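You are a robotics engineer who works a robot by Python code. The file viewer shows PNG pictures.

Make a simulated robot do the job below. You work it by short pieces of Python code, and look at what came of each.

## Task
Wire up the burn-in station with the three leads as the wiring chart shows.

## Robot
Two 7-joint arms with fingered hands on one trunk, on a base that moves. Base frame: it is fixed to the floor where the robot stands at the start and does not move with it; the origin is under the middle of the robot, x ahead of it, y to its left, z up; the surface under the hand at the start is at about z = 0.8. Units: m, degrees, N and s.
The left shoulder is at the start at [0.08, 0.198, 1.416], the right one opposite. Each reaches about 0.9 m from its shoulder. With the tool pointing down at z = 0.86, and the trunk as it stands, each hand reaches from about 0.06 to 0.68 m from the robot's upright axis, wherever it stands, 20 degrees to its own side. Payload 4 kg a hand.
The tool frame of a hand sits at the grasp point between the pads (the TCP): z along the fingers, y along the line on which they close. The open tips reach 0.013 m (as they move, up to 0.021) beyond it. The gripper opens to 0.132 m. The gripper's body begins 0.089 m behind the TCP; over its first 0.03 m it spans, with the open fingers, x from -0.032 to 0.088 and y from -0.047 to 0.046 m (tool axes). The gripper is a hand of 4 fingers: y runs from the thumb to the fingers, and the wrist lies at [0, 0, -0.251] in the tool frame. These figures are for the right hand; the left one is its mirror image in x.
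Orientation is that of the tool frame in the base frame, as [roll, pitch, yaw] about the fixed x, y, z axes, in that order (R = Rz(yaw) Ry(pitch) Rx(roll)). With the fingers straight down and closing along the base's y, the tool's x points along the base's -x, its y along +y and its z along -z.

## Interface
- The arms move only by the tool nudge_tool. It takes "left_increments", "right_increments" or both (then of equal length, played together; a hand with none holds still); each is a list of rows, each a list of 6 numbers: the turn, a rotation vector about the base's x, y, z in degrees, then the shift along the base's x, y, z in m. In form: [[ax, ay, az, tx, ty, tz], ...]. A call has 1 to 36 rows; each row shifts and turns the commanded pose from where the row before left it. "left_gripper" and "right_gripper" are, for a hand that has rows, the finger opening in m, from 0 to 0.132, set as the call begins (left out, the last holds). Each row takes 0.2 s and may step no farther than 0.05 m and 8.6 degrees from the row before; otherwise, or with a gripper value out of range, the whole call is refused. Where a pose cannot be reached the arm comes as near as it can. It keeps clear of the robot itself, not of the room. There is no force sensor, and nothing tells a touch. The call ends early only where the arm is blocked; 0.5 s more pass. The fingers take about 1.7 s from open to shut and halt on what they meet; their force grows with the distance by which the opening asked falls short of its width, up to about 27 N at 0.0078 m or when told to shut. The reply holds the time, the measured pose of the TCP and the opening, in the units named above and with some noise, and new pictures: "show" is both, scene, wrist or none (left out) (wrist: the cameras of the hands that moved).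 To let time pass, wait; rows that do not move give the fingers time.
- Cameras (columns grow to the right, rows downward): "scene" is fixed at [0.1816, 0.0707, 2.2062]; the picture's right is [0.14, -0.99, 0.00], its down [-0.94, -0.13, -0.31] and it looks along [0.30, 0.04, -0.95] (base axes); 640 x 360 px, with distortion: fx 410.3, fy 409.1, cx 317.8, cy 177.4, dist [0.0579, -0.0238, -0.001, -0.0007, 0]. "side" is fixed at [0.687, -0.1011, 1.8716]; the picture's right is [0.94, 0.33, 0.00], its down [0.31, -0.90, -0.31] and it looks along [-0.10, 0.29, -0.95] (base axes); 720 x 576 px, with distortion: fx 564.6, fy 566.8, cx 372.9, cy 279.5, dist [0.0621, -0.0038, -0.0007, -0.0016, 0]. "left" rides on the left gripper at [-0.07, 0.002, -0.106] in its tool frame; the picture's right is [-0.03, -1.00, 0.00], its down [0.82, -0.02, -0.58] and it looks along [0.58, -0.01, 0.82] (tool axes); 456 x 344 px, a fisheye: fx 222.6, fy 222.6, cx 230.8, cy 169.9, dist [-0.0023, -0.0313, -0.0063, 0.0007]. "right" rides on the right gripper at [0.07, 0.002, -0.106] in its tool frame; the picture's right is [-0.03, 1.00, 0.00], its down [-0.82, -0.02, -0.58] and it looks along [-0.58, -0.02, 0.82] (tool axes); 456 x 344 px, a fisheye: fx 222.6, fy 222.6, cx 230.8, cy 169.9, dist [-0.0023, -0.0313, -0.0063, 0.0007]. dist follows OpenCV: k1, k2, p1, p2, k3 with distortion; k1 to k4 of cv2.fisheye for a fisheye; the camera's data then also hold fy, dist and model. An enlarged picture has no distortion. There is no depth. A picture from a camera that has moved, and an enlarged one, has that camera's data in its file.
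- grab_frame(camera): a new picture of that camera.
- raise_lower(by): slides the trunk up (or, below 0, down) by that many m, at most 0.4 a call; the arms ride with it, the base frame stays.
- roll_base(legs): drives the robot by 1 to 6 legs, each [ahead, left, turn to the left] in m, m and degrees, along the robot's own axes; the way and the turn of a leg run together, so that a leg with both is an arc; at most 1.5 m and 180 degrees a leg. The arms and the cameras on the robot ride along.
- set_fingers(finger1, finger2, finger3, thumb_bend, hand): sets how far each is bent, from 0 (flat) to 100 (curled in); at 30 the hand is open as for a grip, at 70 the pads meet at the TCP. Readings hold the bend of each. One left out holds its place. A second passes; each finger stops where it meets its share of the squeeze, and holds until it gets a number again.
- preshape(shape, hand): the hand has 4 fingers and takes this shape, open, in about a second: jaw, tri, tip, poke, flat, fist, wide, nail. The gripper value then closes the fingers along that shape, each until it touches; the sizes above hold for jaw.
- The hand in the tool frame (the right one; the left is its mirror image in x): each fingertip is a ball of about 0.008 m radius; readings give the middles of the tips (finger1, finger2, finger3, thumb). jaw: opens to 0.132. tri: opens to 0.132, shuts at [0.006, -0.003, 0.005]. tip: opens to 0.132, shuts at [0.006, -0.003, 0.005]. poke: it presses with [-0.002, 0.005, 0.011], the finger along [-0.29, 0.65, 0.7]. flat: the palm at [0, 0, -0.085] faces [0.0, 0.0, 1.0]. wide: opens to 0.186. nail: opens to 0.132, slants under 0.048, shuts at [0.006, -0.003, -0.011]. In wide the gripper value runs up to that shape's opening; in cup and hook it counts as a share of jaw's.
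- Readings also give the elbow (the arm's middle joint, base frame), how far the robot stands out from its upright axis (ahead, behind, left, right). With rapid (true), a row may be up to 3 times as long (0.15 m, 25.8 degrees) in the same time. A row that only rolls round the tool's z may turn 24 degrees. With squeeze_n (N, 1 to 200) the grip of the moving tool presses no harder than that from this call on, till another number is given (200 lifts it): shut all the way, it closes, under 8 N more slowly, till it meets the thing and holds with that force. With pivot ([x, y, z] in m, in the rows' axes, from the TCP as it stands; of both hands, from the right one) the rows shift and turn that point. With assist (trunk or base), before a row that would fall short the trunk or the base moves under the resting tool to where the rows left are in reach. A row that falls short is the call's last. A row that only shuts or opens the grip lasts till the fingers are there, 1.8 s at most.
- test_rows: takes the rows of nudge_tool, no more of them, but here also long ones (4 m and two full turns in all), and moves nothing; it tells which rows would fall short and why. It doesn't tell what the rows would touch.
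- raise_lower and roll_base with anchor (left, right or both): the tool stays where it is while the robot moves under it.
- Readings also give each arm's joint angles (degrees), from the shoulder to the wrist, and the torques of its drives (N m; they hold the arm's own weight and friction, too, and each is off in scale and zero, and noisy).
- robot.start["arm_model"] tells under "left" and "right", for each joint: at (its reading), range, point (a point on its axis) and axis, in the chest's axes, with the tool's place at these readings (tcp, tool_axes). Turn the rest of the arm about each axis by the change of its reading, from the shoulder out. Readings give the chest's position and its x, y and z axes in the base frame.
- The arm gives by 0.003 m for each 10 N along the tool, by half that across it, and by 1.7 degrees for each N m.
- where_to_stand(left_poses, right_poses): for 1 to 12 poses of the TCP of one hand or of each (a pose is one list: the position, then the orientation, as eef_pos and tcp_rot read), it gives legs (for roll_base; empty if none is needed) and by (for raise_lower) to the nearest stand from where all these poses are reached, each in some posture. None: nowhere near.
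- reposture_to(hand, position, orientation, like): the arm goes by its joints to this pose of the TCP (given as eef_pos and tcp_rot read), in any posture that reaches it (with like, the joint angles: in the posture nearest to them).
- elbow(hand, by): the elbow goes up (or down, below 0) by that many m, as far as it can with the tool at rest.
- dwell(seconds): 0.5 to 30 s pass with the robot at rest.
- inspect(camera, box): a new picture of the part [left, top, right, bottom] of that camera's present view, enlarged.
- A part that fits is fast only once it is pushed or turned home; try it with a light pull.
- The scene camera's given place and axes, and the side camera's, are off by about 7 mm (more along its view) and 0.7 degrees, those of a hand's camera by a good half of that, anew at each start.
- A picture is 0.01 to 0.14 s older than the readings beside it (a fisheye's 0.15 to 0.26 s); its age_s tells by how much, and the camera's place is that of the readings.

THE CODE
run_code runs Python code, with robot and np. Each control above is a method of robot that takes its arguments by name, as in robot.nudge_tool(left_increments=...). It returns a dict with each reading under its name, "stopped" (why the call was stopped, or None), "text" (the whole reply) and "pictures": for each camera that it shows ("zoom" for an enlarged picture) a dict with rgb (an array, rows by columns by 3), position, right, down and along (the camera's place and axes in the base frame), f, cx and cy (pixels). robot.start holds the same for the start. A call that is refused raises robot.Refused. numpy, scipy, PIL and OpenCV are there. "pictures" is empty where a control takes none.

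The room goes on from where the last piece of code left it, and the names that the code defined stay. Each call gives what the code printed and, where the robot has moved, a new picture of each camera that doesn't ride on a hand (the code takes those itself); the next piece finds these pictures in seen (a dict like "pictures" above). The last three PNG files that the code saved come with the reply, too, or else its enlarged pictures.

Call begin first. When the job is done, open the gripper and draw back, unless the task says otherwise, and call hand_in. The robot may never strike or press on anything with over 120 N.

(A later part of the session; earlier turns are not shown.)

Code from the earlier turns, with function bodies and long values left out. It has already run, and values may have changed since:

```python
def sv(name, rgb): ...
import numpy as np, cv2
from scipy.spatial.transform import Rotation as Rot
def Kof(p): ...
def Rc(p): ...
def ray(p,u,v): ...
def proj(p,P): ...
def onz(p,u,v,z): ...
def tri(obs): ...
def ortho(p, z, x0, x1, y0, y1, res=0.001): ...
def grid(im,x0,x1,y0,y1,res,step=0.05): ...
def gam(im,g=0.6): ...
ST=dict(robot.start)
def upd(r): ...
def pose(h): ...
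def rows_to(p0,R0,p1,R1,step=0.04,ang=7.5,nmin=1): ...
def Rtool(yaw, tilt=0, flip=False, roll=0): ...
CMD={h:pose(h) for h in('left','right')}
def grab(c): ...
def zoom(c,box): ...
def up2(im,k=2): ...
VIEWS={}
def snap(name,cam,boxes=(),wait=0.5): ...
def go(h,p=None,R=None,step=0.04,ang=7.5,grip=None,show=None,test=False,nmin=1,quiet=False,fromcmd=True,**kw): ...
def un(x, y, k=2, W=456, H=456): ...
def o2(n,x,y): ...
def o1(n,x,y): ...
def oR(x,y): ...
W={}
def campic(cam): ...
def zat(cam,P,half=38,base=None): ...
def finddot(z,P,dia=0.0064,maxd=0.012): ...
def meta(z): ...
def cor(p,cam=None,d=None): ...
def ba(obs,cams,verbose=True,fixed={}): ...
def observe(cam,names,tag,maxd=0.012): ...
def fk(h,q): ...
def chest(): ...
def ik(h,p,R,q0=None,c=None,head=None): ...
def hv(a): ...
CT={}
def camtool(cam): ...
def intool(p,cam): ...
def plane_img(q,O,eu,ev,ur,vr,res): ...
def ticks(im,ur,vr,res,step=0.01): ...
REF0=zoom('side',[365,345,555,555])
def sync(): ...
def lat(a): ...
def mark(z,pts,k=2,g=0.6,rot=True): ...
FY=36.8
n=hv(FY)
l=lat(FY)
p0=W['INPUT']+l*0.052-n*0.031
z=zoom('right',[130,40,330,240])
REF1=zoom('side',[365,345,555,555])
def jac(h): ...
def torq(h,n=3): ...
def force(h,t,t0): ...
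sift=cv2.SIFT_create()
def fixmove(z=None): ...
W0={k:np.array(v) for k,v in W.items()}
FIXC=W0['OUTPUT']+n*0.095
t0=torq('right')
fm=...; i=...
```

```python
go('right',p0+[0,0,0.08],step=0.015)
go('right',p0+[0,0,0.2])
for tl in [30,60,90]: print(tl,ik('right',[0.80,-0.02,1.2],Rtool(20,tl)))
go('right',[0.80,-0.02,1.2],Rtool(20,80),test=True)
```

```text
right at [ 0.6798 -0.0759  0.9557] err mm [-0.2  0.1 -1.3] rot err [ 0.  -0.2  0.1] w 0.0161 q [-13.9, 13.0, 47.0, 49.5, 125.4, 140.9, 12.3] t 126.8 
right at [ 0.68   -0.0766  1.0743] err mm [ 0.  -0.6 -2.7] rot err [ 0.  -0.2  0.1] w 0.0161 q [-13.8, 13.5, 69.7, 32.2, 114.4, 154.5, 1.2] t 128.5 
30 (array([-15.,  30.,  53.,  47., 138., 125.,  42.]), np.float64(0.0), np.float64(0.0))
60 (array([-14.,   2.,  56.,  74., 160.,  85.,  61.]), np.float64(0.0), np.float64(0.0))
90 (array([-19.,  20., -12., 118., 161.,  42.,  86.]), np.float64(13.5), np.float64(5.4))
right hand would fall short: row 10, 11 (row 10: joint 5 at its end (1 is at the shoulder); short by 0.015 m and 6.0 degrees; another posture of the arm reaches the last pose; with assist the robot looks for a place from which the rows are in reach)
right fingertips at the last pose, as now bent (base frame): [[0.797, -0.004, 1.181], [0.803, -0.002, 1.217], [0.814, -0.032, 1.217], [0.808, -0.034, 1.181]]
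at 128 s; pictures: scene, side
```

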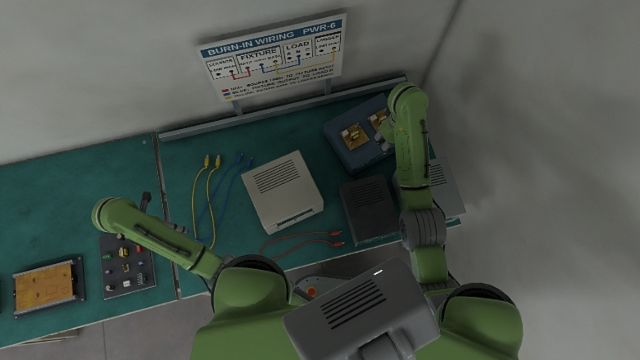

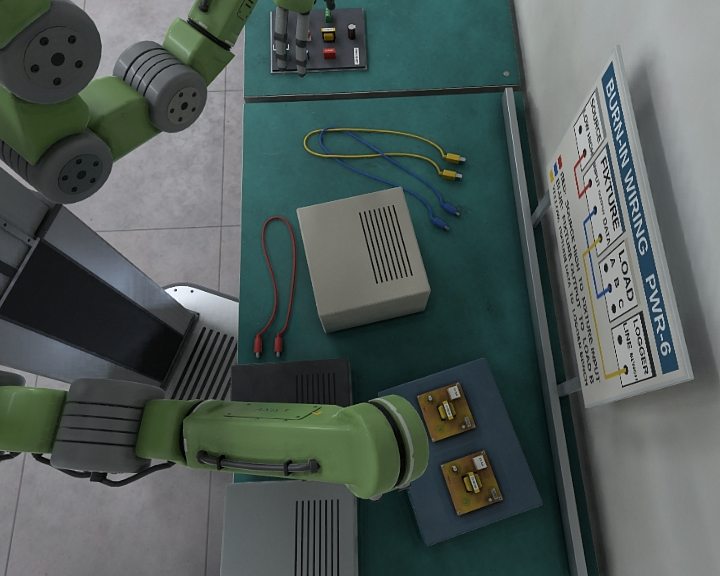

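```python
def Rz(a): return Rot.from_euler('z',a,degrees=True).as_matrix()
go('right',[0.80,-0.02,1.2],Rtool(20,60))
upd(robot.set_fingers(finger2=0,finger3=0,hand='right')); upd(robot.dwell(seconds=1)); print(ST['right_fingertips'],ST['right_bend'])
def sidehand(name):
    p,R=pose('right'); c=p+R@[0,0,-0.09]; z=zat('side',c,half=130); z['hand']=(p,R,np.array(ST['right_fingertips'])); VIEWS[name]=z; return z
z1=sidehand('h1')
go('right',None,Rtool(20,60)@Rz(90))
upd(robot.dwell(seconds=1)); z2=sidehand('h2')
def handimg(z,O,eu,ev,ur,vr,res=0.0003):
    p,R,ft=z['hand']; im=plane_img(z,p+R@O,R@eu,R@ev,ur,vr,res); im=ticks(gam(im,0.7),ur,vr,res)
    for t in ft: cv2.drawMarker(im,(int((t@eu-ur[0])/res),int((t@ev-vr[0])/res)),(255,0,255),cv2.MARKER_CROSS,9,1)
    return im
E3=np.eye(3)
sv('a.png',handimg(z1,[-0.018,0,0],E3[1],E3[2],(-0.13,0.13),(-0.22,0.03)))
sv('b.png',handimg(z2,[0,0,0],E3[0],E3[2],(-0.10,0.13),(-0.22,0.03)))
```

```text
right at [ 0.8007 -0.0194  1.201 ] err mm [0.7 0.6 1. ] rot err [-0.2 -0.1  0.2] w 0.0161 q [-14.2, 8.6, 44.2, 84.2, 157.8, 92.1, 58.3] t 130.8 
[[0.0181, 0.0152, 0.0056], [-0.0179, 0.0989, -0.0099], [-0.0184, -0.0996, -0.0105], [0.018, -0.0153, 0.0049]] [65.0, 6.0, 4.0, 65.0]
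right at [ 0.802  -0.0211  1.1987] err mm [ 2.  -1.1 -1.3] rot err [0.2 0.2 0. ] w 0.0175 q [-14.1, 11.6, 38.5, 88.2, 157.3, 93.8, 148.0] t 135.9
at 137 s; pictures: scene, side, a.png, b.png
```

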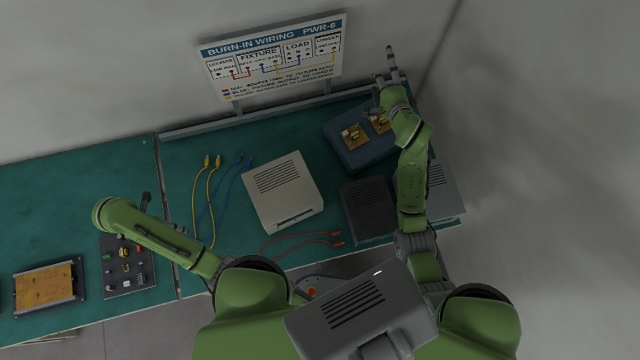

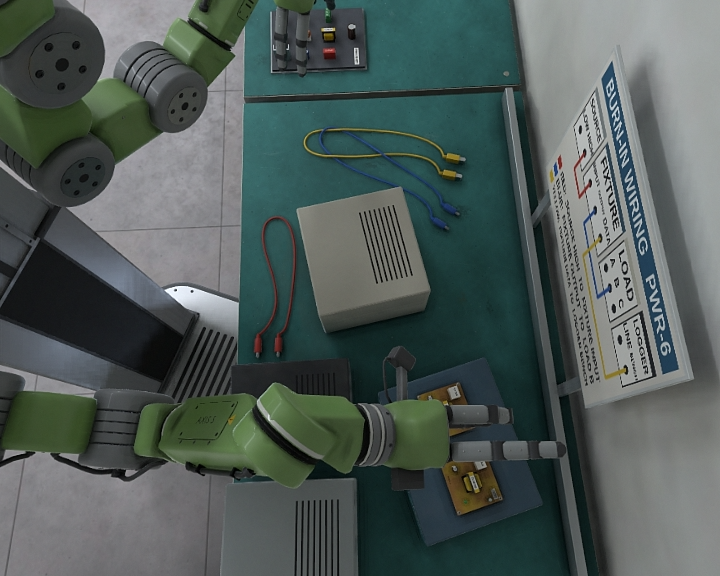

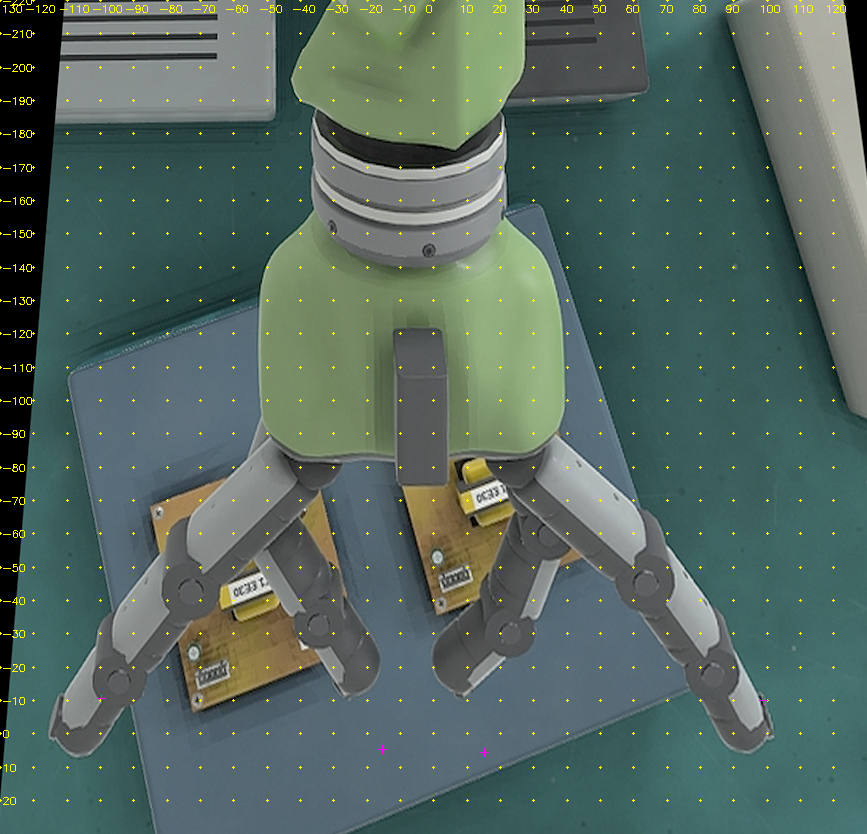

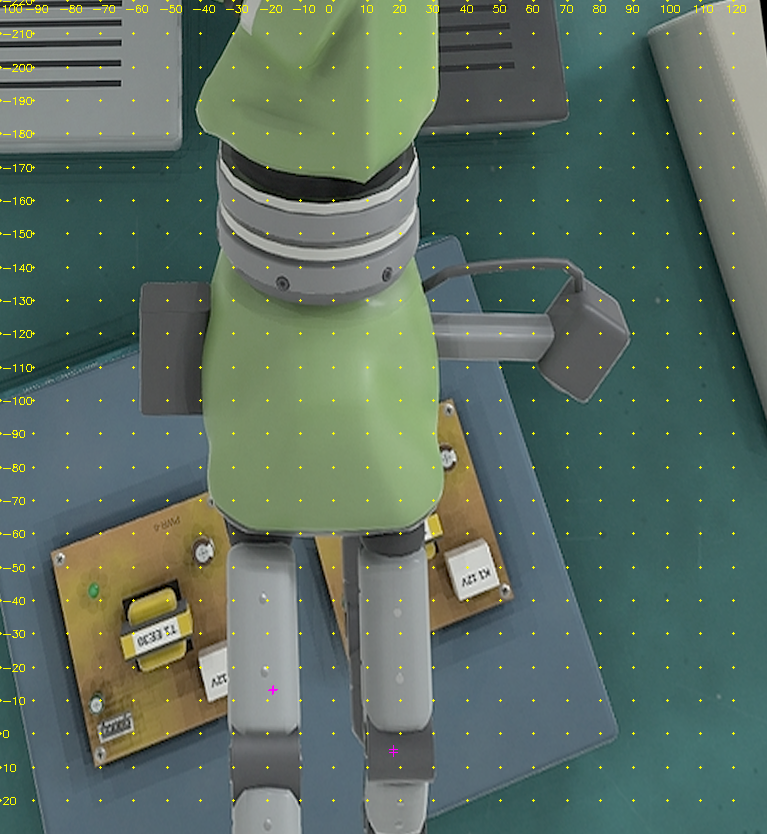

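```python
go('right',None,Rtool(20,60))
go('right',[0.62,-0.09,1.10],Rtool(36))
ZT=0.804
def box(corner,yaw,depth,width,top,z0=ZT):
    # corner = front-left, depth along heading, width to the right
    n_,l_=hv(yaw),lat(yaw); c=np.array([corner[0],corner[1],0])+n_*depth/2+l_*width/2; c[2]=(top+z0)/2
    return c,np.stack([n_,l_,[0,0,1.]],1),np.array([depth/2,width/2,(top-z0)/2])
BOX={'fix':box(W['INPUT']-lat(36.8)*0.045,36.8,0.19,0.25,0.887),
     'pcb':box(W['INPUT']-lat(36.8)*0.012+hv(36.8)*0.05,36.8,0.09,0.19,0.93),
     'log':box([0.399,-0.018],22.2,0.2,0.149,0.909),
     'src':box([0.4705,-0.191],20.5,0.199,0.17,0.931),
     'load':box(W['B']-lat(32.3)*0.106,32.3,0.2,0.212,0.92),
     'table':box(np.array([0.5244,-0.3721,0])-lat(20)*2,20,0.7,2,ZT,0.76),
     'rail':box(np.array([0.5244,-0.3721,0])-lat(20)*1+hv(20)*0.55,20,0.05,1,0.86)}
def sdf(P,b):
    c,A,hs=b; q=np.abs((P-c)@A)-hs
    return np.linalg.norm(np.maximum(q,0),axis=1)+np.minimum(q.max(1),0)
FK_B=np.array([0,15,30,65]); FK_P=np.array([[[0.073,-0.061],[0.094,-0.035],[0.103,-0.012]],[[0.067,-0.055],[0.084,-0.026],[0.090,-0.002]],[[0.060,-0.049],[0.072,-0.018],[0.074,0.005]],[[0.041,-0.040],[0.030,-0.010],[0.015,0.005]]])
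FX=[(0.018,1),(-0.018,1),(-0.018,-1),(0.018,-1)]
def handpts(bends,h='right'):
    P=[];Rr=[];N=[]
    for fi,((x,s),b) in enumerate(zip(FX,bends)):
        J=[np.array([0.0335,-0.088])]+[np.array([np.interp(b,FK_B,FK_P[:,j,k]) for k in range(2)]) for j in range(3)]
        for j,r in enumerate([0.0105,0.0095,0.0085]):
            for t in np.linspace(0,1,8):
                yz=J[j]*(1-t)+J[j+1]*t; P.append([x,s*yz[0],yz[1]]); Rr.append(r); N.append('f%d.%d'%(fi+1,j))
    def addbox(lo,hi,name,r):
        g=[np.linspace(a+r,b-r,max(2,int((b-a)/0.008)+1)) for a,b in zip(lo,hi)]
        for i,x in enumerate(g[0]):
            for j,y in enumerate(g[1]):
                for k,z in enumerate(g[2]):
                    if i in(0,len(g[0])-1) or j in(0,len(g[1])-1) or k in(0,len(g[2])-1): P.append([x,y,z]); Rr.append(r); N.append(name)
    addbox([-0.035,-0.047,-0.14],[0.035,0.047,-0.087],'palm',0.005)
    addbox([0.035,-0.015,-0.135],[0.09,0.017,-0.096],'cam',0.003)
    addbox([-0.056,-0.009,-0.135],[-0.035,0.009,-0.105],'blk',0.002)
    for z in np.linspace(-0.16,-0.27,8): P.append([0,0,z]); Rr.append(0.032 if z>-0.19 else 0.05); N.append('wrist')
    P=np.array(P)
    if h=='left': P[:,0]*=-1
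    return P,np.array(Rr),N
def clear(p,R,bends,h='right',skip=(),hp=None,top=1):
    P,Rr,N=hp or handpts(bends,h); Pw=p+P@R.T; out=[]
    for k,b in BOX.items():
        if k in skip: continue
        d=sdf(Pw,b)-Rr; i=d.argmin(); out.append((round(float(d[i])*1000,1),k,N[i]))
    out.sort(); return out[:top] if top>1 else out[0]
def Rins(yaw,roll=0,tilt=0):  # roll>0: hand leans to the right; tilt>0: hand leans back
    return Rtool(yaw,tilt,roll=roll)
print('z axis for roll 25',Rins(0,25)[:,2])
def evalins(sock,yaw,roll,tilt,px,pin,bends,rng=(0.012,0.0)):
    R=Rins(yaw,roll,tilt); hp=handpts(bends); res=[]
    for a in rng:
        p=W[sock]-hv(yaw)*(a+pin)-R@[px,0,0.005]; res.append(clear(p,R,bends,hp=hp))
    return res
print('INPUT spare ahead')
for roll in [-15,-20,-25,-30,-35]:
    for tilt in [0,8]:
        print(roll,tilt,evalins('INPUT',36.8,roll,tilt,0.018,0.013,[65,0,0,65]))
print('OUTPUT spare behind')
for roll in [0,8,15]:
    for tilt in [0,-5]:
        print(roll,tilt,evalins('OUTPUT',36.8,roll,tilt,-0.018,0.012,[58,65,65,58]))
print('DATA',evalins('DATA',36.8,0,0,-0.018,0.013,[50,65,65,50],(0.015,0)))
for k,y in [('HIGH',20.5),('BENCH',22.2),('B',32.3)]:
    for tilt in [0,6]: print(k,tilt,evalins(k,y,0,tilt,-0.018,0.013,[40,65,65,40]))
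```

```text
right at [ 0.8019 -0.0214  1.1988] err mm [ 1.9 -1.4 -1.2] rot err [-0.1  0.1  0.1] w 0.0175 q [-14.1, 9.1, 43.2, 84.8, 157.9, 92.3, 58.2] t 139.7 
right at [ 0.6215 -0.0912  1.1004] err mm [ 1.5 -1.2  0.4] rot err [ 0.1 -0.1  0. ] w 0.0175 q [-13.7, -5.2, 92.9, 30.4, 106.4, 163.4, -6.0] t 141.9 
z axis for roll 25 [ 0.      0.4226 -0.9063]
INPUT spare ahead
-15 0 [(-4.7, 'fix', 'f3.2'), (-4.7, 'fix', 'f3.2')]
-15 8 [(-2.9, 'log', 'f1.0'), (0.0, 'fix', 'f3.2')]
-20 0 [(3.5, 'fix', 'f3.2'), (3.5, 'fix', 'f3.2')]
-20 8 [(-5.4, 'log', 'f1.0'), (4.5, 'fix', 'f4.2')]
-25 0 [(3.5, 'log', 'f1.0'), (3.5, 'fix', 'f1.1')]
-25 8 [(-7.7, 'log', 'f1.0'), (1.5, 'log', 'palm')]
-30 0 [(-3.2, 'log', 'palm'), (-1.5, 'table', 'f2.2')]
-30 8 [(-9.5, 'log', 'f1.0'), (-5.5, 'log', 'palm')]
-35 0 [(-9.9, 'table', 'f2.2'), (-9.9, 'table', 'f2.2')]
-35 8 [(-13.0, 'log', 'palm'), (-9.3, 'log', 'palm')]
OUTPUT spare behind
0 0 [(-4.3, 'log', 'f1.0'), (2.2, 'fix', 'f3.1')]
0 -5 [(-0.3, 'log', 'f1.0'), (-1.3, 'fix', 'f2.0')]
8 0 [(0.8, 'log', 'f1.0'), (1.2, 'fix', 'f3.0')]
8 -5 [(3.6, 'log', 'f1.0'), (-2.7, 'fix', 'f3.0')]
15 0 [(6.3, 'log', 'f1.1'), (1.2, 'fix', 'f3.0')]
15 -5 [(7.7, 'log', 'f1.1'), (-3.3, 'fix', 'f3.0')]
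DATA [(12.4, 'src', 'f1.0'), (2.2, 'fix', 'f3.0')]
HIGH 0 [(12.0, 'src', 'palm'), (2.6, 'src', 'f2.0')]
HIGH 6 [(16.6, 'src', 'f2.2'), (4.6, 'src', 'f2.2')]
BENCH 0 [(16.2, 'log', 'f3.0'), (4.2, 'log', 'f2.0')]
BENCH 6 [(18.2, 'log', 'f2.2'), (6.2, 'log', 'f2.2')]
B 0 [(14.5, 'load', 'f2.0'), (2.5, 'load', 'f2.0')]
B 6 [(16.5, 'load', 'f2.2'), (4.5, 'load', 'f2.2')]
at 142 s; pictures: scene, side
```

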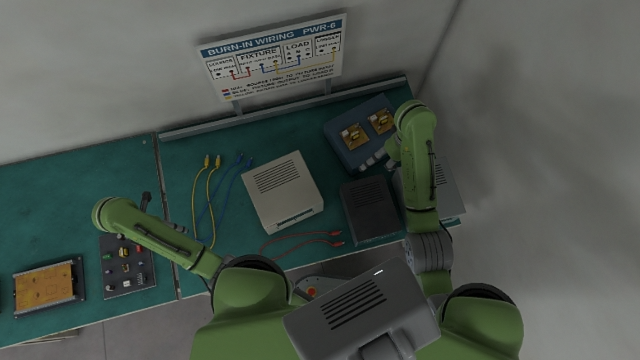

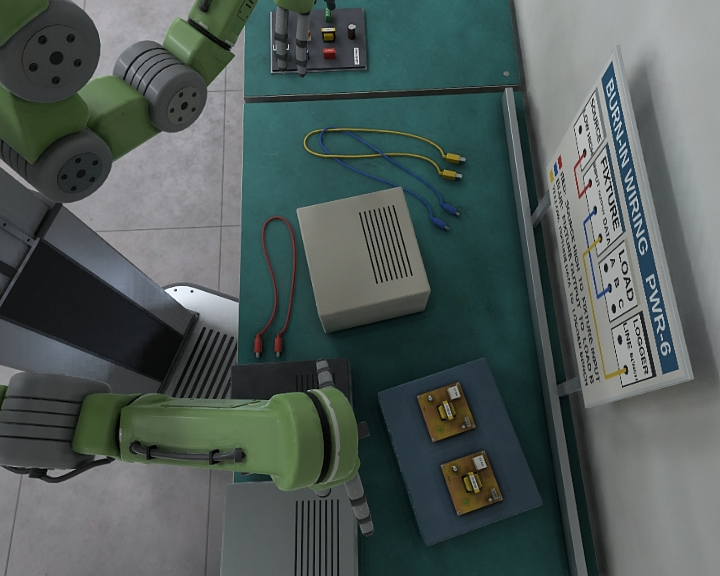

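```python
print(ik('right',[0.435,0.075,0.82],Rtool(-70)), ik('right',[0.66,-0.02,0.85],Rins(36.8,-23)), ik('right',[0.69,-0.1,0.85],Rins(36.8,14)), ik('right',[0.48,-0.32,0.85],Rins(20.5)))
upd(robot.preshape(shape='jaw',hand='right'))
go('right',[0.44,0.04,1.03],Rtool(0))
go('right',[0.42,0.09,1.0],Rtool(-60))
upd(robot.dwell(seconds=1))
RC=np.array([0.42,0.045,0.811])
def zc_(cam,P,half=38):
    b=grab(cam); b['cam']=cam; return cor(zat(cam,P,half,base=cor(b)))
ra=zc_('right',RC)
go('right',[0.41,0.11,0.93],Rtool(-70)); upd(robot.dwell(seconds=1))
rb=zc_('right',RC,50)
sv('a.png',np.concatenate([up2(gam(ra['rgb'],0.7),1.5),up2(gam(rb['rgb'],0.7),1.5)],1))
```

```text
(array([-48., -15.,  40.,  70., 141., 117., 169.]), np.float64(0.0), np.float64(0.0)) (array([-32.,   9.,  43.,  33., 125., 102.,  56.]), np.float64(0.0), np.float64(0.0)) (array([ -5.,  28.,  31.,  24., 157., 109.,  23.]), np.float64(0.0), np.float64(0.0)) (array([ 23., -39.,  68.,  65., 142., 115.,   9.]), np.float64(0.0), np.float64(0.0))
NOTE ['right hand out of reach, approached as far as the arm can: row 1 (row 1: joint 3, 6 at its end (1 is at the shoulder); short by 0.009 m and 1.0 degrees)']
right at [ 0.5972 -0.0732  1.0912] err mm [ 157.2 -113.2   61.2] rot err [-0.2 -0.2 31. ] w 0.1312 q [-16.8, -11.7, 94.7, 35.5, 104.9, 164.9, 0.5] t 143.6 BAD
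right at [0.4223 0.0909 0.999 ] err mm [ 2.3  0.9 -1. ] rot err [-0.2 -0.3  0.4] w 0.1312 q [-51.7, -23.5, 71.1, 70.9, 104.3, 165.0, 125.8] t 146.8 
right at [0.4104 0.1105 0.9284] err mm [ 0.4  0.5 -1.6] rot err [-0.1 -0.3  0.1] w 0.1312 q [-54.7, -14.9, 49.3, 78.8, 118.8, 148.9, 153.5] t 148.8
at 150 s; pictures: scene, side, a.png
```

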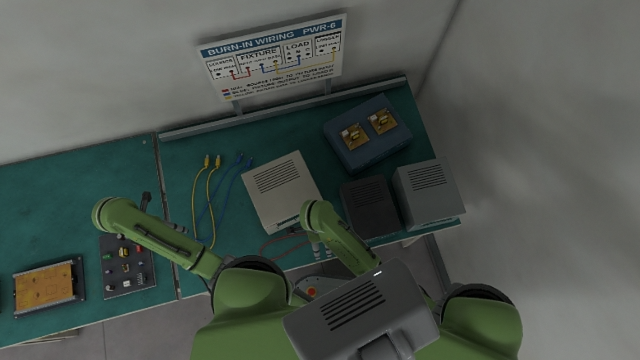

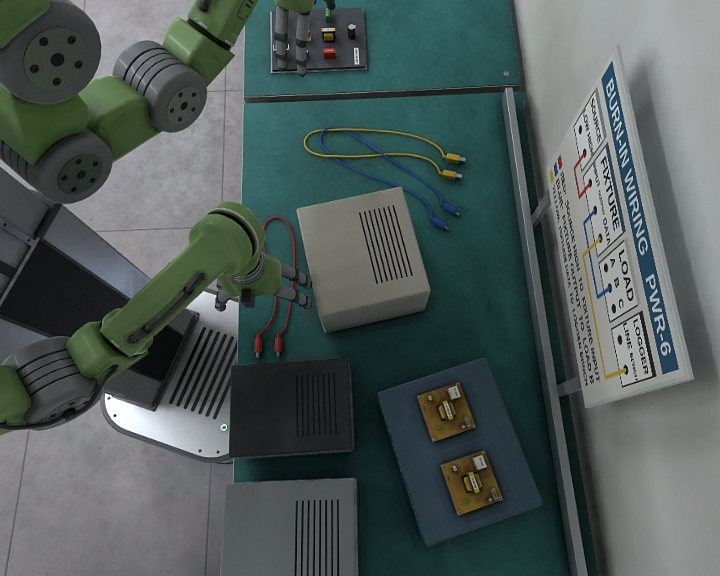

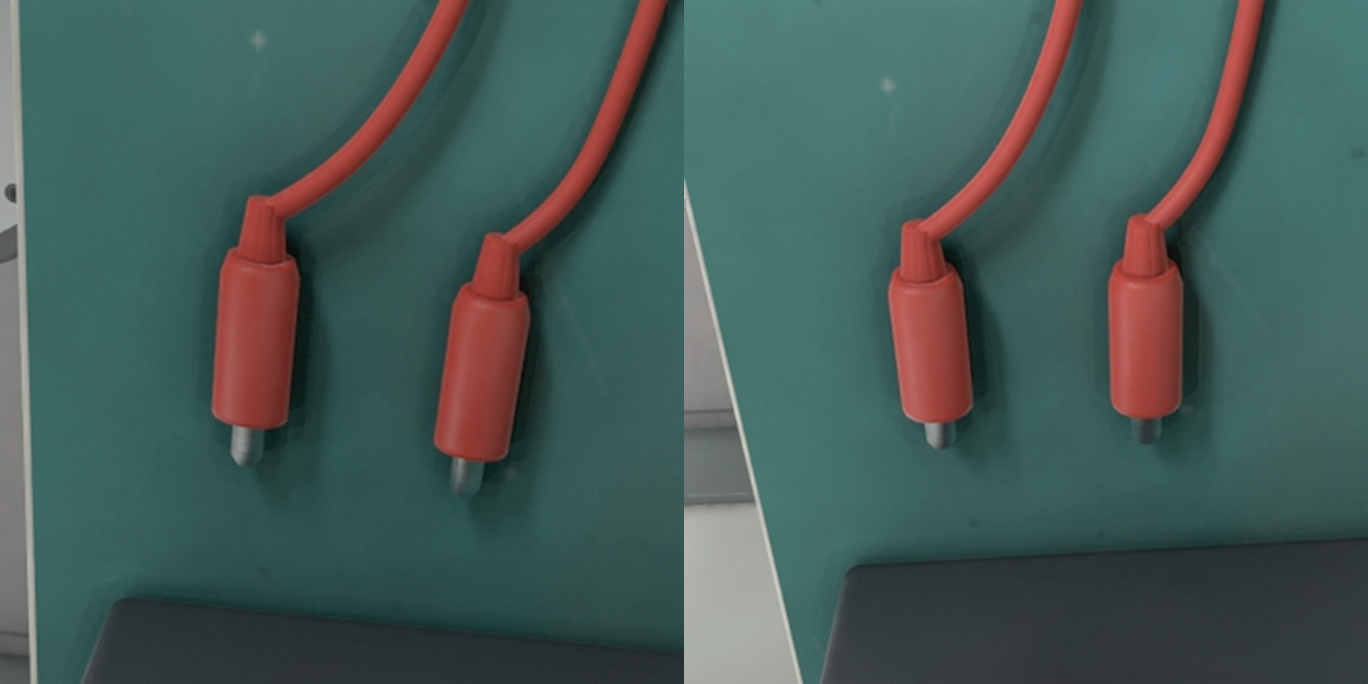

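```python
class Halt(Exception): pass
def bends_now(h):
    ft=np.array(ST[h+'_fingertips']); return [float(np.interp(-abs(y),-FK_P[:,2,0],FK_B)) for y in ft[:,1]]
_go=go
def pathclear(h,p,R,bends=None,skip=()):
    p0,R0=CMD[h]; hp=handpts(bends or bends_now(h),h); rv=Rot.from_matrix(R@R0.T).as_rotvec()
    N=int(max(2,np.linalg.norm(p-p0)/0.006,np.linalg.norm(rv)/0.05))+1
    return min(clear(p0+(p-p0)*t,Rot.from_rotvec(rv*t).as_matrix()@R0,None,h,skip,hp) for t in np.linspace(0,1,N)[1:])
def mv(h,p=None,R=None,margin=5,skip=(),bends=None,**kw):
    p=CMD[h][0] if p is None else np.array(p,float); R=CMD[h][1] if R is None else R
    c=pathclear(h,p,R,bends,skip)
    if c[0]<margin: raise Halt('clearance %s'%(c,))
    r=_go(h,p,R,**kw)
    if r['bad']: raise Halt('move fell short')
    return r
print(clear(*pose('right'),bends_now('right'),top=3))
_go('right',[0.40,0.08,0.95])
sp,res=tri([(ra,(258+.5)/1.5-.5,(40+.5)/1.5-.5),(rb,(887-684+.5)/1.5-.5,(85+.5)/1.5-.5)]); print('speck',sp,res)
ims=[]
for z in (ra,rb):
    im=plane_img(z,[0.42,0.045,0.811],hv(-70),hv(-160),(-0.04,0.03),(-0.04,0.04),0.0001); ims.append(ticks(gam(im,0.7),(-0.04,0.03),(-0.04,0.04),0.0001,0.005))
sv('a.png',np.concatenate(ims,1))
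```

```text
[(0.4, 'load', 'f1.2'), (88.4, 'log', 'f2.2'), (111.4, 'table', 'f1.2')]
right at [0.4029 0.0816 0.9482] err mm [ 2.9  1.6 -1.8] rot err [ 0.  -0.3  0.3] w 0.1312 q [-53.0, -23.6, 57.4, 81.8, 113.8, 154.9, 146.7] t 151.2 
speck [0.3842 0.0816 0.8043] [0.0008 0.0008]
at 151 s; pictures: scene, side, a.png
```

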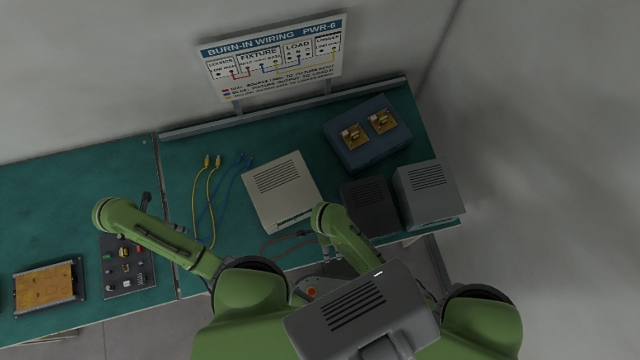

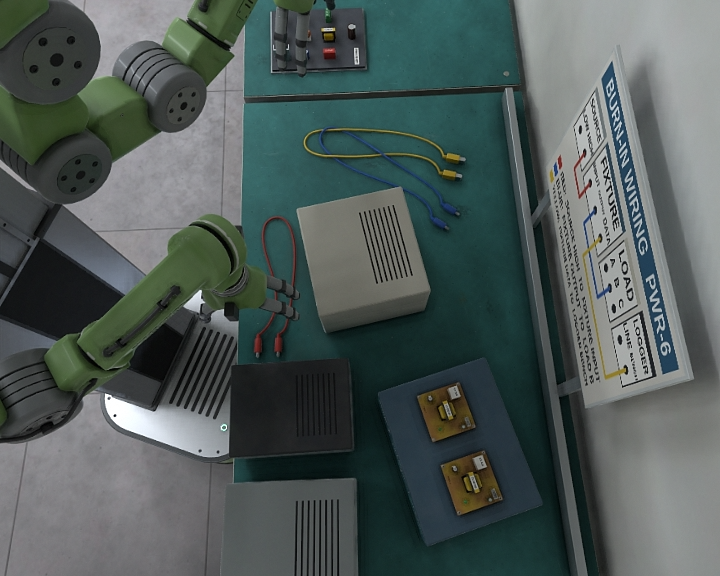

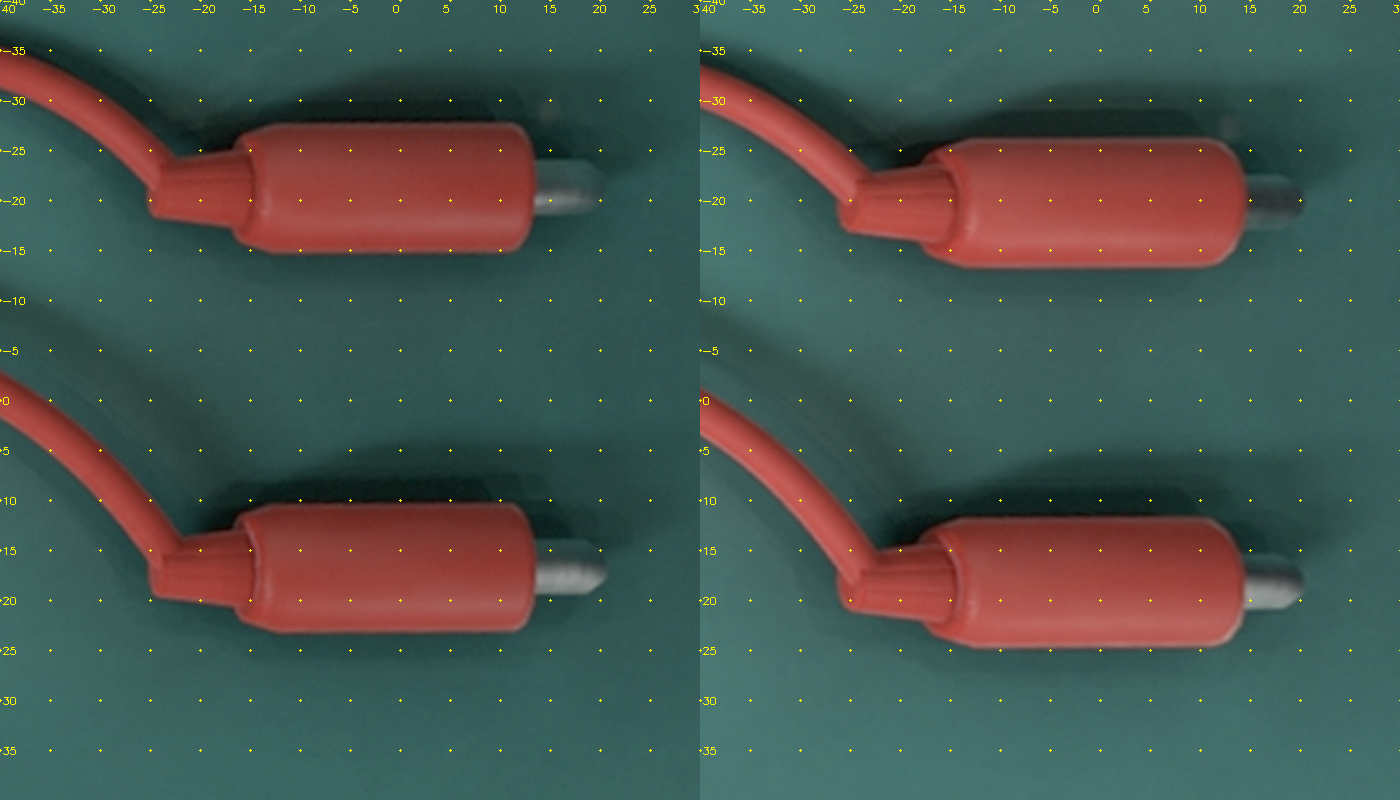

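```python
pb,Rb=CMD['right']; upd(robot.dwell(seconds=1))
print('start',np.round((pose('right')[0]-pb)*1000,1))
for i in [0,0,0.5,1,1.5,2,2.5,3,3,2.5,2,1.5,1,0.5,0]:
    _go('right',pb+[0.001*i,0,0],quiet=True); a=pose('right')[0]; upd(robot.dwell(seconds=0.5)); b=pose('right')[0]
    print(i,np.round((a-pb)*1000,1),np.round((b-pb)*1000,1),ST['right_tcp_rot'],ST['right_joint angles'],ST['chest position'])
```

```text
start [ 2.4  1.1 -2.2]
0 [ 2.4  0.9 -2.2] [ 2.4  1.  -2.2] [179.7, 0.1, 110.3] [-53.0, -23.5, 57.2, 81.8, 113.9, 154.8, 146.8] [0.1132, 0.0011, 1.3742]
0 [ 2.4  1.  -2.2] [ 2.4  1.  -2.2] [179.7, 0.1, 110.3] [-53.0, -23.5, 57.2, 81.8, 113.9, 154.8, 146.8] [0.1132, 0.0011, 1.3742]
0.5 [ 2.4  1.  -2.2] [ 2.4  1.  -2.2] [179.7, 0.1, 110.3] [-53.0, -23.5, 57.2, 81.8, 113.9, 154.8, 146.8] [0.1132, 0.0011, 1.3742]
1 [ 3.5  0.6 -0.8] [ 3.6  0.7 -0.7] [179.7, 0.1, 110.3] [-52.8, -23.4, 57.3, 81.6, 113.8, 154.8, 146.6] [0.1132, 0.0011, 1.3742]
1.5 [ 3.6  0.7 -0.8] [ 3.6  0.7 -0.8] [179.7, 0.1, 110.3] [-52.9, -23.4, 57.3, 81.6, 113.8, 154.8, 146.6] [0.1132, 0.0011, 1.3742]
2 [ 3.8  1.2 -0.9] [ 3.7  1.1 -0.9] [179.7, 0.1, 110.3] [-52.7, -23.3, 57.3, 81.5, 113.8, 154.8, 146.5] [0.1132, 0.0011, 1.3742]
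2.5 [ 4.4 -0.1 -3.3] [ 4.4 -0.1 -3.2] [179.7, 0.1, 110.3] [-52.6, -23.1, 57.1, 81.5, 113.9, 154.7, 146.5] [0.1132, 0.0011, 1.3742]
3 [ 5.1  0.7 -0.7] [ 5.1  0.7 -0.8] [179.7, 0.2, 110.3] [-52.6, -23.2, 57.3, 81.4, 113.8, 154.8, 146.4] [0.1132, 0.0011, 1.3742]
3 [ 5.1  0.7 -0.8] [ 5.1  0.7 -0.8] [179.7, 0.1, 110.3] [-52.6, -23.2, 57.3, 81.4, 113.8, 154.8, 146.4] [0.1132, 0.0011, 1.3742]
2.5 [ 5.1  0.7 -0.8] [ 5.1  0.7 -0.8] [179.7, 0.1, 110.3] [-52.6, -23.2, 57.3, 81.4, 113.8, 154.8, 146.4] [0.1132, 0.0011, 1.3742]
2 [ 2.8  0.7 -1.4] [ 2.9  0.7 -1.5] [179.7, 0.2, 110.3] [-52.7, -23.5, 57.5, 81.5, 113.7, 155.0, 146.3] [0.1132, 0.0011, 1.3742]
1.5 [ 3.4  0.5 -1.7] [ 3.4  0.5 -1.8] [179.7, 0.1, 110.3] [-52.8, -23.6, 57.4, 81.8, 113.7, 155.0, 146.4] [0.1132, 0.0011, 1.3742]
1 [ 3.4  0.5 -1.8] [ 3.4  0.5 -1.8] [179.7, 0.1, 110.3] [-52.8, -23.6, 57.4, 81.8, 113.7, 155.0, 146.4] [0.1132, 0.0011, 1.3742]
0.5 [ 3.4  0.5 -1.8] [ 3.4  0.5 -1.8] [179.7, 0.1, 110.3] [-52.8, -23.6, 57.4, 81.8, 113.7, 155.0, 146.4] [0.1132, 0.0011, 1.3742]
0 [ 0.7  0.3 -0.9] [ 0.8  0.3 -0.8] [179.7, 0.1, 110.3] [-53.0, -23.6, 57.4, 81.8, 113.6, 155.0, 146.6] [0.1132, 0.0011, 1.3742]
at 166 s; pictures: scene, side
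```

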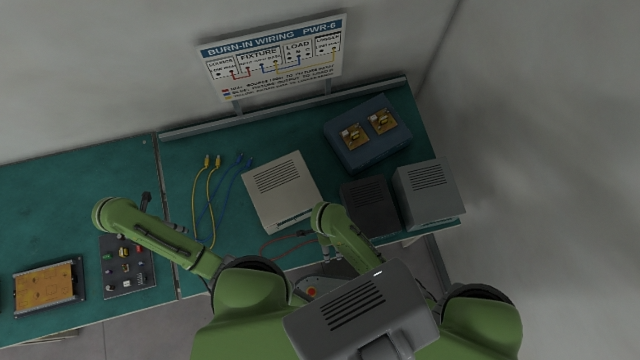

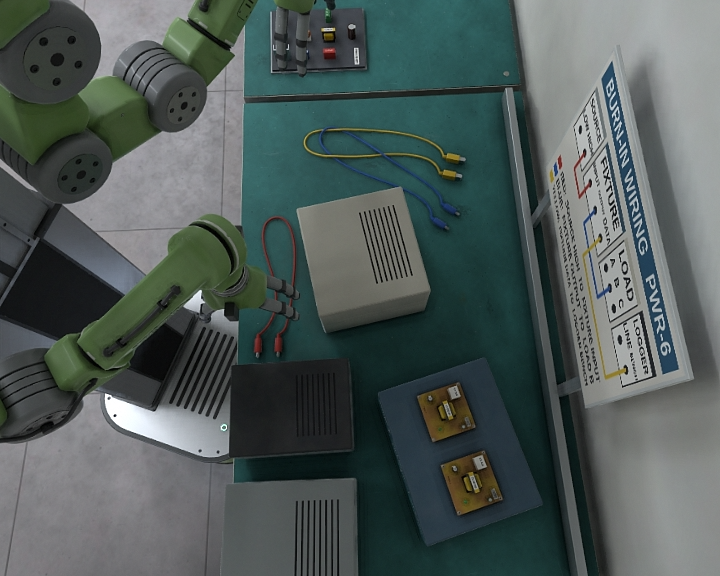

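```python
b=grab('right'); b['cam']='right'; u,v=proj(cor(b),RC)[0]; bx=[u-38,v-38,u+38,v+38]
def gray(z): return cv2.cvtColor(z['rgb'],cv2.COLOR_RGB2GRAY).astype(np.float32)
z0=zoom('right',bx); g0=gray(z0); s=z0['f']/((RC-z0['position'])@z0['along'])/1000
uv0=proj(z0,RC)[0]
def shift(z):
    M=np.eye(2,3,dtype=np.float32); sh,_=cv2.phaseCorrelate(g0,gray(z)); M[:,2]=sh
    m=np.zeros(g0.shape,np.uint8); m[100:360,100:360]=1
    _,M=cv2.findTransformECC(g0,gray(z),M,cv2.MOTION_TRANSLATION,(3,100,1e-5),m,5); return M[:,2]
for i in [0,0.5,1,1.5,2,2.5,3,3.5,4,3.5,3,2.5,2,1.5,1,0.5,0]:
    _go('right',pb+[0.001*i,0,0],quiet=True); upd(robot.dwell(seconds=0.5)); z=zoom('right',bx)
    zc=dict(z0); zc['position']=z0['position']+[0.001*i,0,0]
    print(i,'true',np.round(shift(z)/s,2),'by reading',np.round((proj(z,RC)[0]-uv0)/s,2),'by cmd',np.round((proj(zc,RC)[0]-uv0)/s,2))
sv('a.png',z['rgb'])
```

```text
0 true [0.06 0.01] by reading [ 0.03 -0.01] by cmd [0. 0.]
0.5 true [0.06 0.01] by reading [0.01 0.  ] by cmd [-0.47 -0.15]
1 true [-0.76 -0.44] by reading [-2.68 -0.93] by cmd [-0.94 -0.3 ]
1.5 true [-1.8  -0.52] by reading [-2.06 -0.91] by cmd [-1.41 -0.45]
2 true [-1.74 -0.51] by reading [-2.04 -0.9 ] by cmd [-1.89 -0.59]
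2.5 true [-1.75 -0.51] by reading [-2.05 -0.91] by cmd [-2.36 -0.74]
3 true [-2.72 -1.06] by reading [-4.57 -2.94] by cmd [-2.83 -0.89]
3.5 true [-2.71 -1.05] by reading [-4.59 -2.94] by cmd [-3.31 -1.04]
4 true [-3.67 -1.19] by reading [-5.85 -0.77] by cmd [-3.78 -1.19]
3.5 true [-3.63 -1.17] by reading [-5.85 -0.74] by cmd [-3.31 -1.04]
3 true [-3.64 -1.16] by reading [-5.85 -0.74] by cmd [-2.83 -0.89]
2.5 true [-2.55 -0.9 ] by reading [-4.87 -1.03] by cmd [-2.36 -0.74]
2 true [-2.73 -0.26] by reading [-4.98 -0.72] by cmd [-1.89 -0.59]
1.5 true [-1.14 -0.14] by reading [-3.22 -0.75] by cmd [-1.41 -0.45]
1 true [-1.15 -0.16] by reading [-3.24 -0.73] by cmd [-0.94 -0.3 ]
0.5 true [-0.04  0.07] by reading [-1.82 -0.57] by cmd [-0.47 -0.15]
0 true [-0.09  0.07] by reading [-1.82 -0.56] by cmd [0. 0.]
at 181 s; pictures: scene, side, a.png
```

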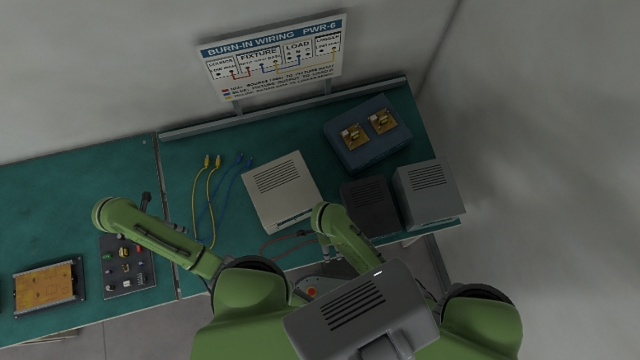

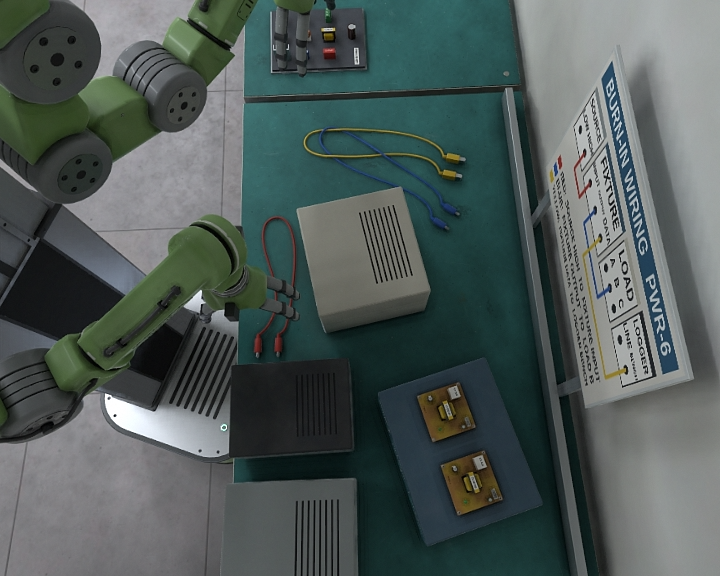

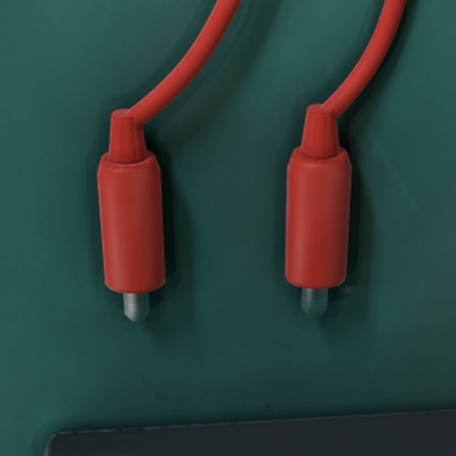

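```python
ERR={'left':[],'right':[]}
def recenter(h,n=6,axis=(0,0,1)):
    p,R=CMD[h]; E=[];Er=[]
    for i in range(n):
        d=np.array(axis)*0.003*((i+1)%2); _go(h,p+d,R,quiet=True); pm,Rm=pose(h); E.append(pm-p-d); Er.append(Rot.from_matrix(Rm@R.T).as_rotvec())
    e=np.mean(E,0); er=np.mean(Er,0); CMD[h]=(CMD[h][0]+e,Rot.from_rotvec(er).as_matrix()@R); print('recenter',np.round(e*1000,1),np.round(np.degrees(er),2),'sd',np.round(np.std(E,0)*1000,1))
    _go(h,p,R,quiet=True)
recenter('right',12)
def bycmd(z,cam):
    # picture with the camera placed by the commanded tool pose and the calibrated mount
    q=dict(z); p,R=CMD[cam]; q['position']=p+R@CT[cam][0]; q['right'],q['down'],q['along']=(R@CT[cam][1]).T; q['cam']=cam; q['cmd']=(p.copy(),R.copy()); return cor(q)
def look(cam,P,half=38,wait=0.6):
    if wait: upd(robot.dwell(seconds=wait))
    b=dict(BASEPIC[cam]); b=bycmd(b,cam); return bycmd(zat(cam,P,half,base=b),cam)
BASEPIC={c:grab(c) for c in('left','right')}
cts=[]
for i in range(6):
    _go('right',pb+[0,0,0.003*((i+1)%2)],quiet=True); cts.append(camtool('right'))
CT['right']=(np.mean([c[0] for c in cts],0),Rot.from_matrix([c[1] for c in cts]).mean().as_matrix()); print(CT['right'],np.std([c[0] for c in cts],0))
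z=look('right',RC,55)
im=plane_img(z,[0.42,0.045,0.811],hv(-70),hv(-160),(-0.04,0.07),(-0.05,0.04),0.000125); sv('a.png',ticks(gam(im,0.7),(-0.04,0.07),(-0.05,0.04),0.000125,0.005))
for pin in [0.012,0.014]:
    G=np.array([0.42,0.045,0.8128])+hv(-70)*(0.0115-pin)+hv(-160)*(-0.0205); R=Rtool(-70)
    print(pin,clear(G-R@[0.018,0,0.005],R,[62,45,45,62],top=4))
```

```text
recenter [ 1.6  0.2 -1.7] [-0.05 -0.29  0.23] sd [0.4 0.7 0.7]
(array([ 0.0698,  0.0019, -0.1069]), array([[-0.0257, -0.8169, -0.5762],
       [ 0.9997, -0.0198, -0.0164],
       [ 0.002 , -0.5764,  0.8172]])) [0.001  0.0008 0.0009]
0.012 [(-4.0, 'log', 'palm'), (0.3, 'table', 'f1.2'), (40.2, 'load', 'f1.0'), (136.1, 'fix', 'f2.1')]
0.014 [(-2.3, 'log', 'palm'), (0.3, 'table', 'f1.2'), (39.4, 'load', 'f1.0'), (137.0, 'fix', 'f2.1')]
at 192 s; pictures: scene, side, a.png
```

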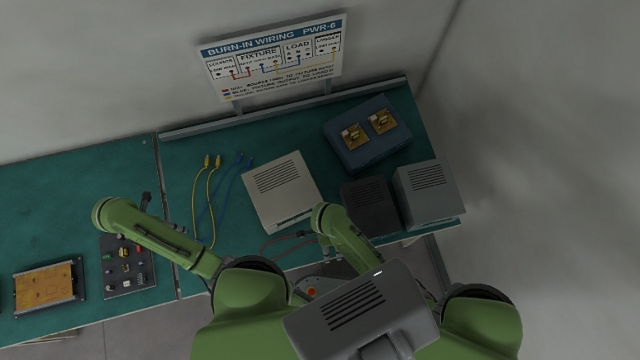

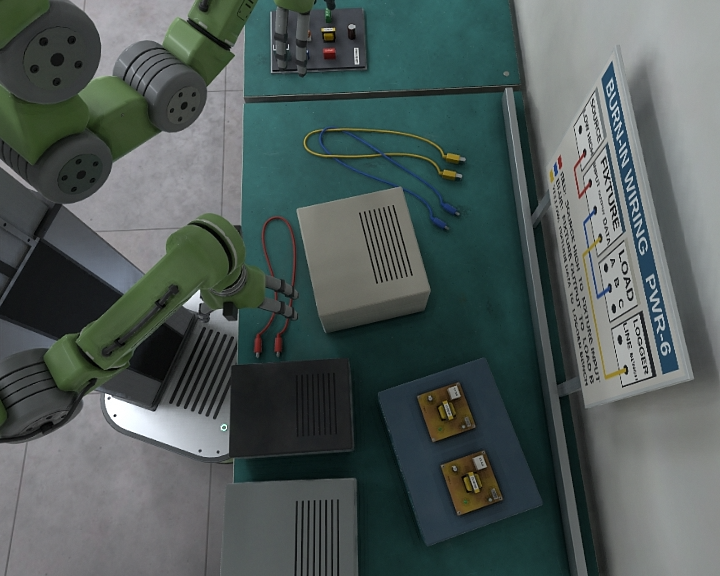

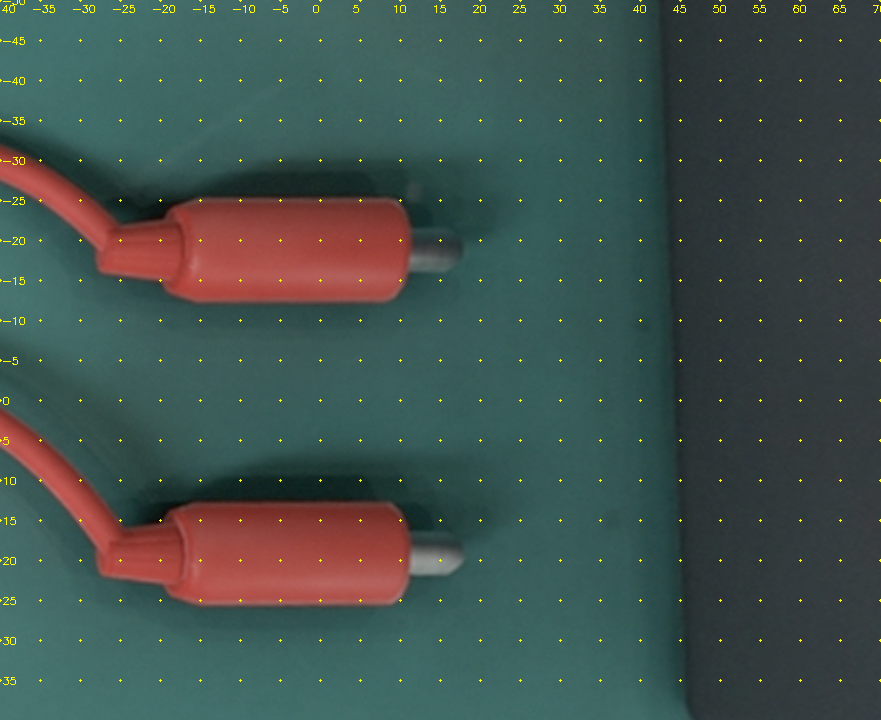

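```python
CT['right']=(np.array([0.07,0.002,-0.106]),CT['right'][1])
OB2=[]; POSE=[]
def observe2(cam,names,tag,n=4):
    p,R=CMD[cam]; cnt=0
    for i in range(n):
        _go(cam,p+np.array([0,0,0.003])*((i+1)%2),R,quiet=True); upd(robot.dwell(seconds=0.5))
        b=bycmd(BASEPIC[cam],cam); z=None
        for k in names:
            u,v=proj(b,W[k])[0]
            if not(60<u<400 and 30<v<290): continue
            z=zat(cam,W[k],base=b); d=finddot(bycmd(z,cam),W[k],maxd=0.008)
            if d: OB2.append((cam,k,meta(z),d[1],d[2],tag,CMD[cam])); cnt+=1
        if z: POSE.append((tag,CMD[cam],pose(cam),z['position'],Rc(z)))
    print(tag,cnt)
mv('right',[0.41,0.10,0.97],Rtool(-20))
poses=[([0.41,0.17,0.965],Rtool(-20)),([0.40,0.15,0.95],Rtool(32)),([0.40,0.15,0.89],Rtool(32)),([0.40,0.15,0.90],Rtool(32,0,roll=20)),([0.40,0.15,0.90],Rtool(32,0,roll=-20)),([0.41,0.15,0.955],Rtool(32,-15)),([0.44,0.10,0.965],Rtool(75)),([0.45,0.18,0.965],Rtool(32,10))]
for i,(p,R) in enumerate(poses):
    try:
        mv('right',p,R); observe2('right',['A','B','C'],'g%d'%i)
    except Halt as e: print(i,e)
sv('a.png',grab('right')['rgb'])
```

```text
right at [0.41   0.1005 0.9683] err mm [ 0.   0.5 -1.7] rot err [ 0.1  0.3 -0.2] w 0.1312 q [-53.6, -24.5, 70.0, 68.8, 116.9, 151.8, 100.4] t 193.4 
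right at [0.4103 0.1701 0.9646] err mm [ 0.3  0.1 -0.4] rot err [-0.2  0.3 -0.4] w 0.1312 q [-59.1, -8.0, 59.3, 61.7, 119.1, 149.1, 108.4] t 194.3 
g0 12
right at [0.3999 0.1508 0.9497] err mm [-0.1  0.8 -0.3] rot err [-0.2  0.1  0.3] w 0.1312 q [-59.0, -16.6, 66.8, 59.3, 125.1, 141.4, 61.8] t 200.2 
g1 12
right at [0.4    0.151  0.8907] err mm [0.  1.  0.7] rot err [-0.2  0.2  0.2] w 0.1312 q [-59.0, -13.4, 55.3, 62.2, 132.1, 131.4, 69.0] t 205.2 
g2 12
right at [0.4005 0.1516 0.9013] err mm [0.5 1.6 1.3] rot err [-0.3  0.1  0.3] w 0.1312 q [-47.4, -17.8, 51.3, 72.7, 155.7, 124.8, 66.0] t 210.2 
g3 12
right at [0.4009 0.1512 0.8991] err mm [ 0.9  1.2 -0.9] rot err [-0.1  0.  -0.1] w 0.1312 q [-68.9, -4.5, 57.4, 45.6, 107.6, 142.0, 67.4] t 216.2 
g4 12
right at [0.4109 0.1496 0.9563] err mm [ 0.9 -0.4  1.3] rot err [-0.1  0.1  0. ] w 0.1312 q [-54.2, -2.2, 68.6, 35.2, 120.6, 154.5, 48.6] t 222.0 
g5 12
right at [0.4405 0.1012 0.9657] err mm [0.5 1.2 0.7] rot err [ 0.1 -0.   0.1] w 0.1312 q [-50.2, -26.1, 81.7, 52.1, 128.0, 137.3, 13.2] t 228.2 
g6 12
right at [0.4497 0.1813 0.9665] err mm [-0.3  1.3  1.5] rot err [-0.4  0.1 -0.2] w 0.1312 q [-58.1, -10.6, 62.1, 61.5, 127.6, 131.3, 66.8] t 234.1 
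g7 12
at 238 s; pictures: scene, side, a.png
```

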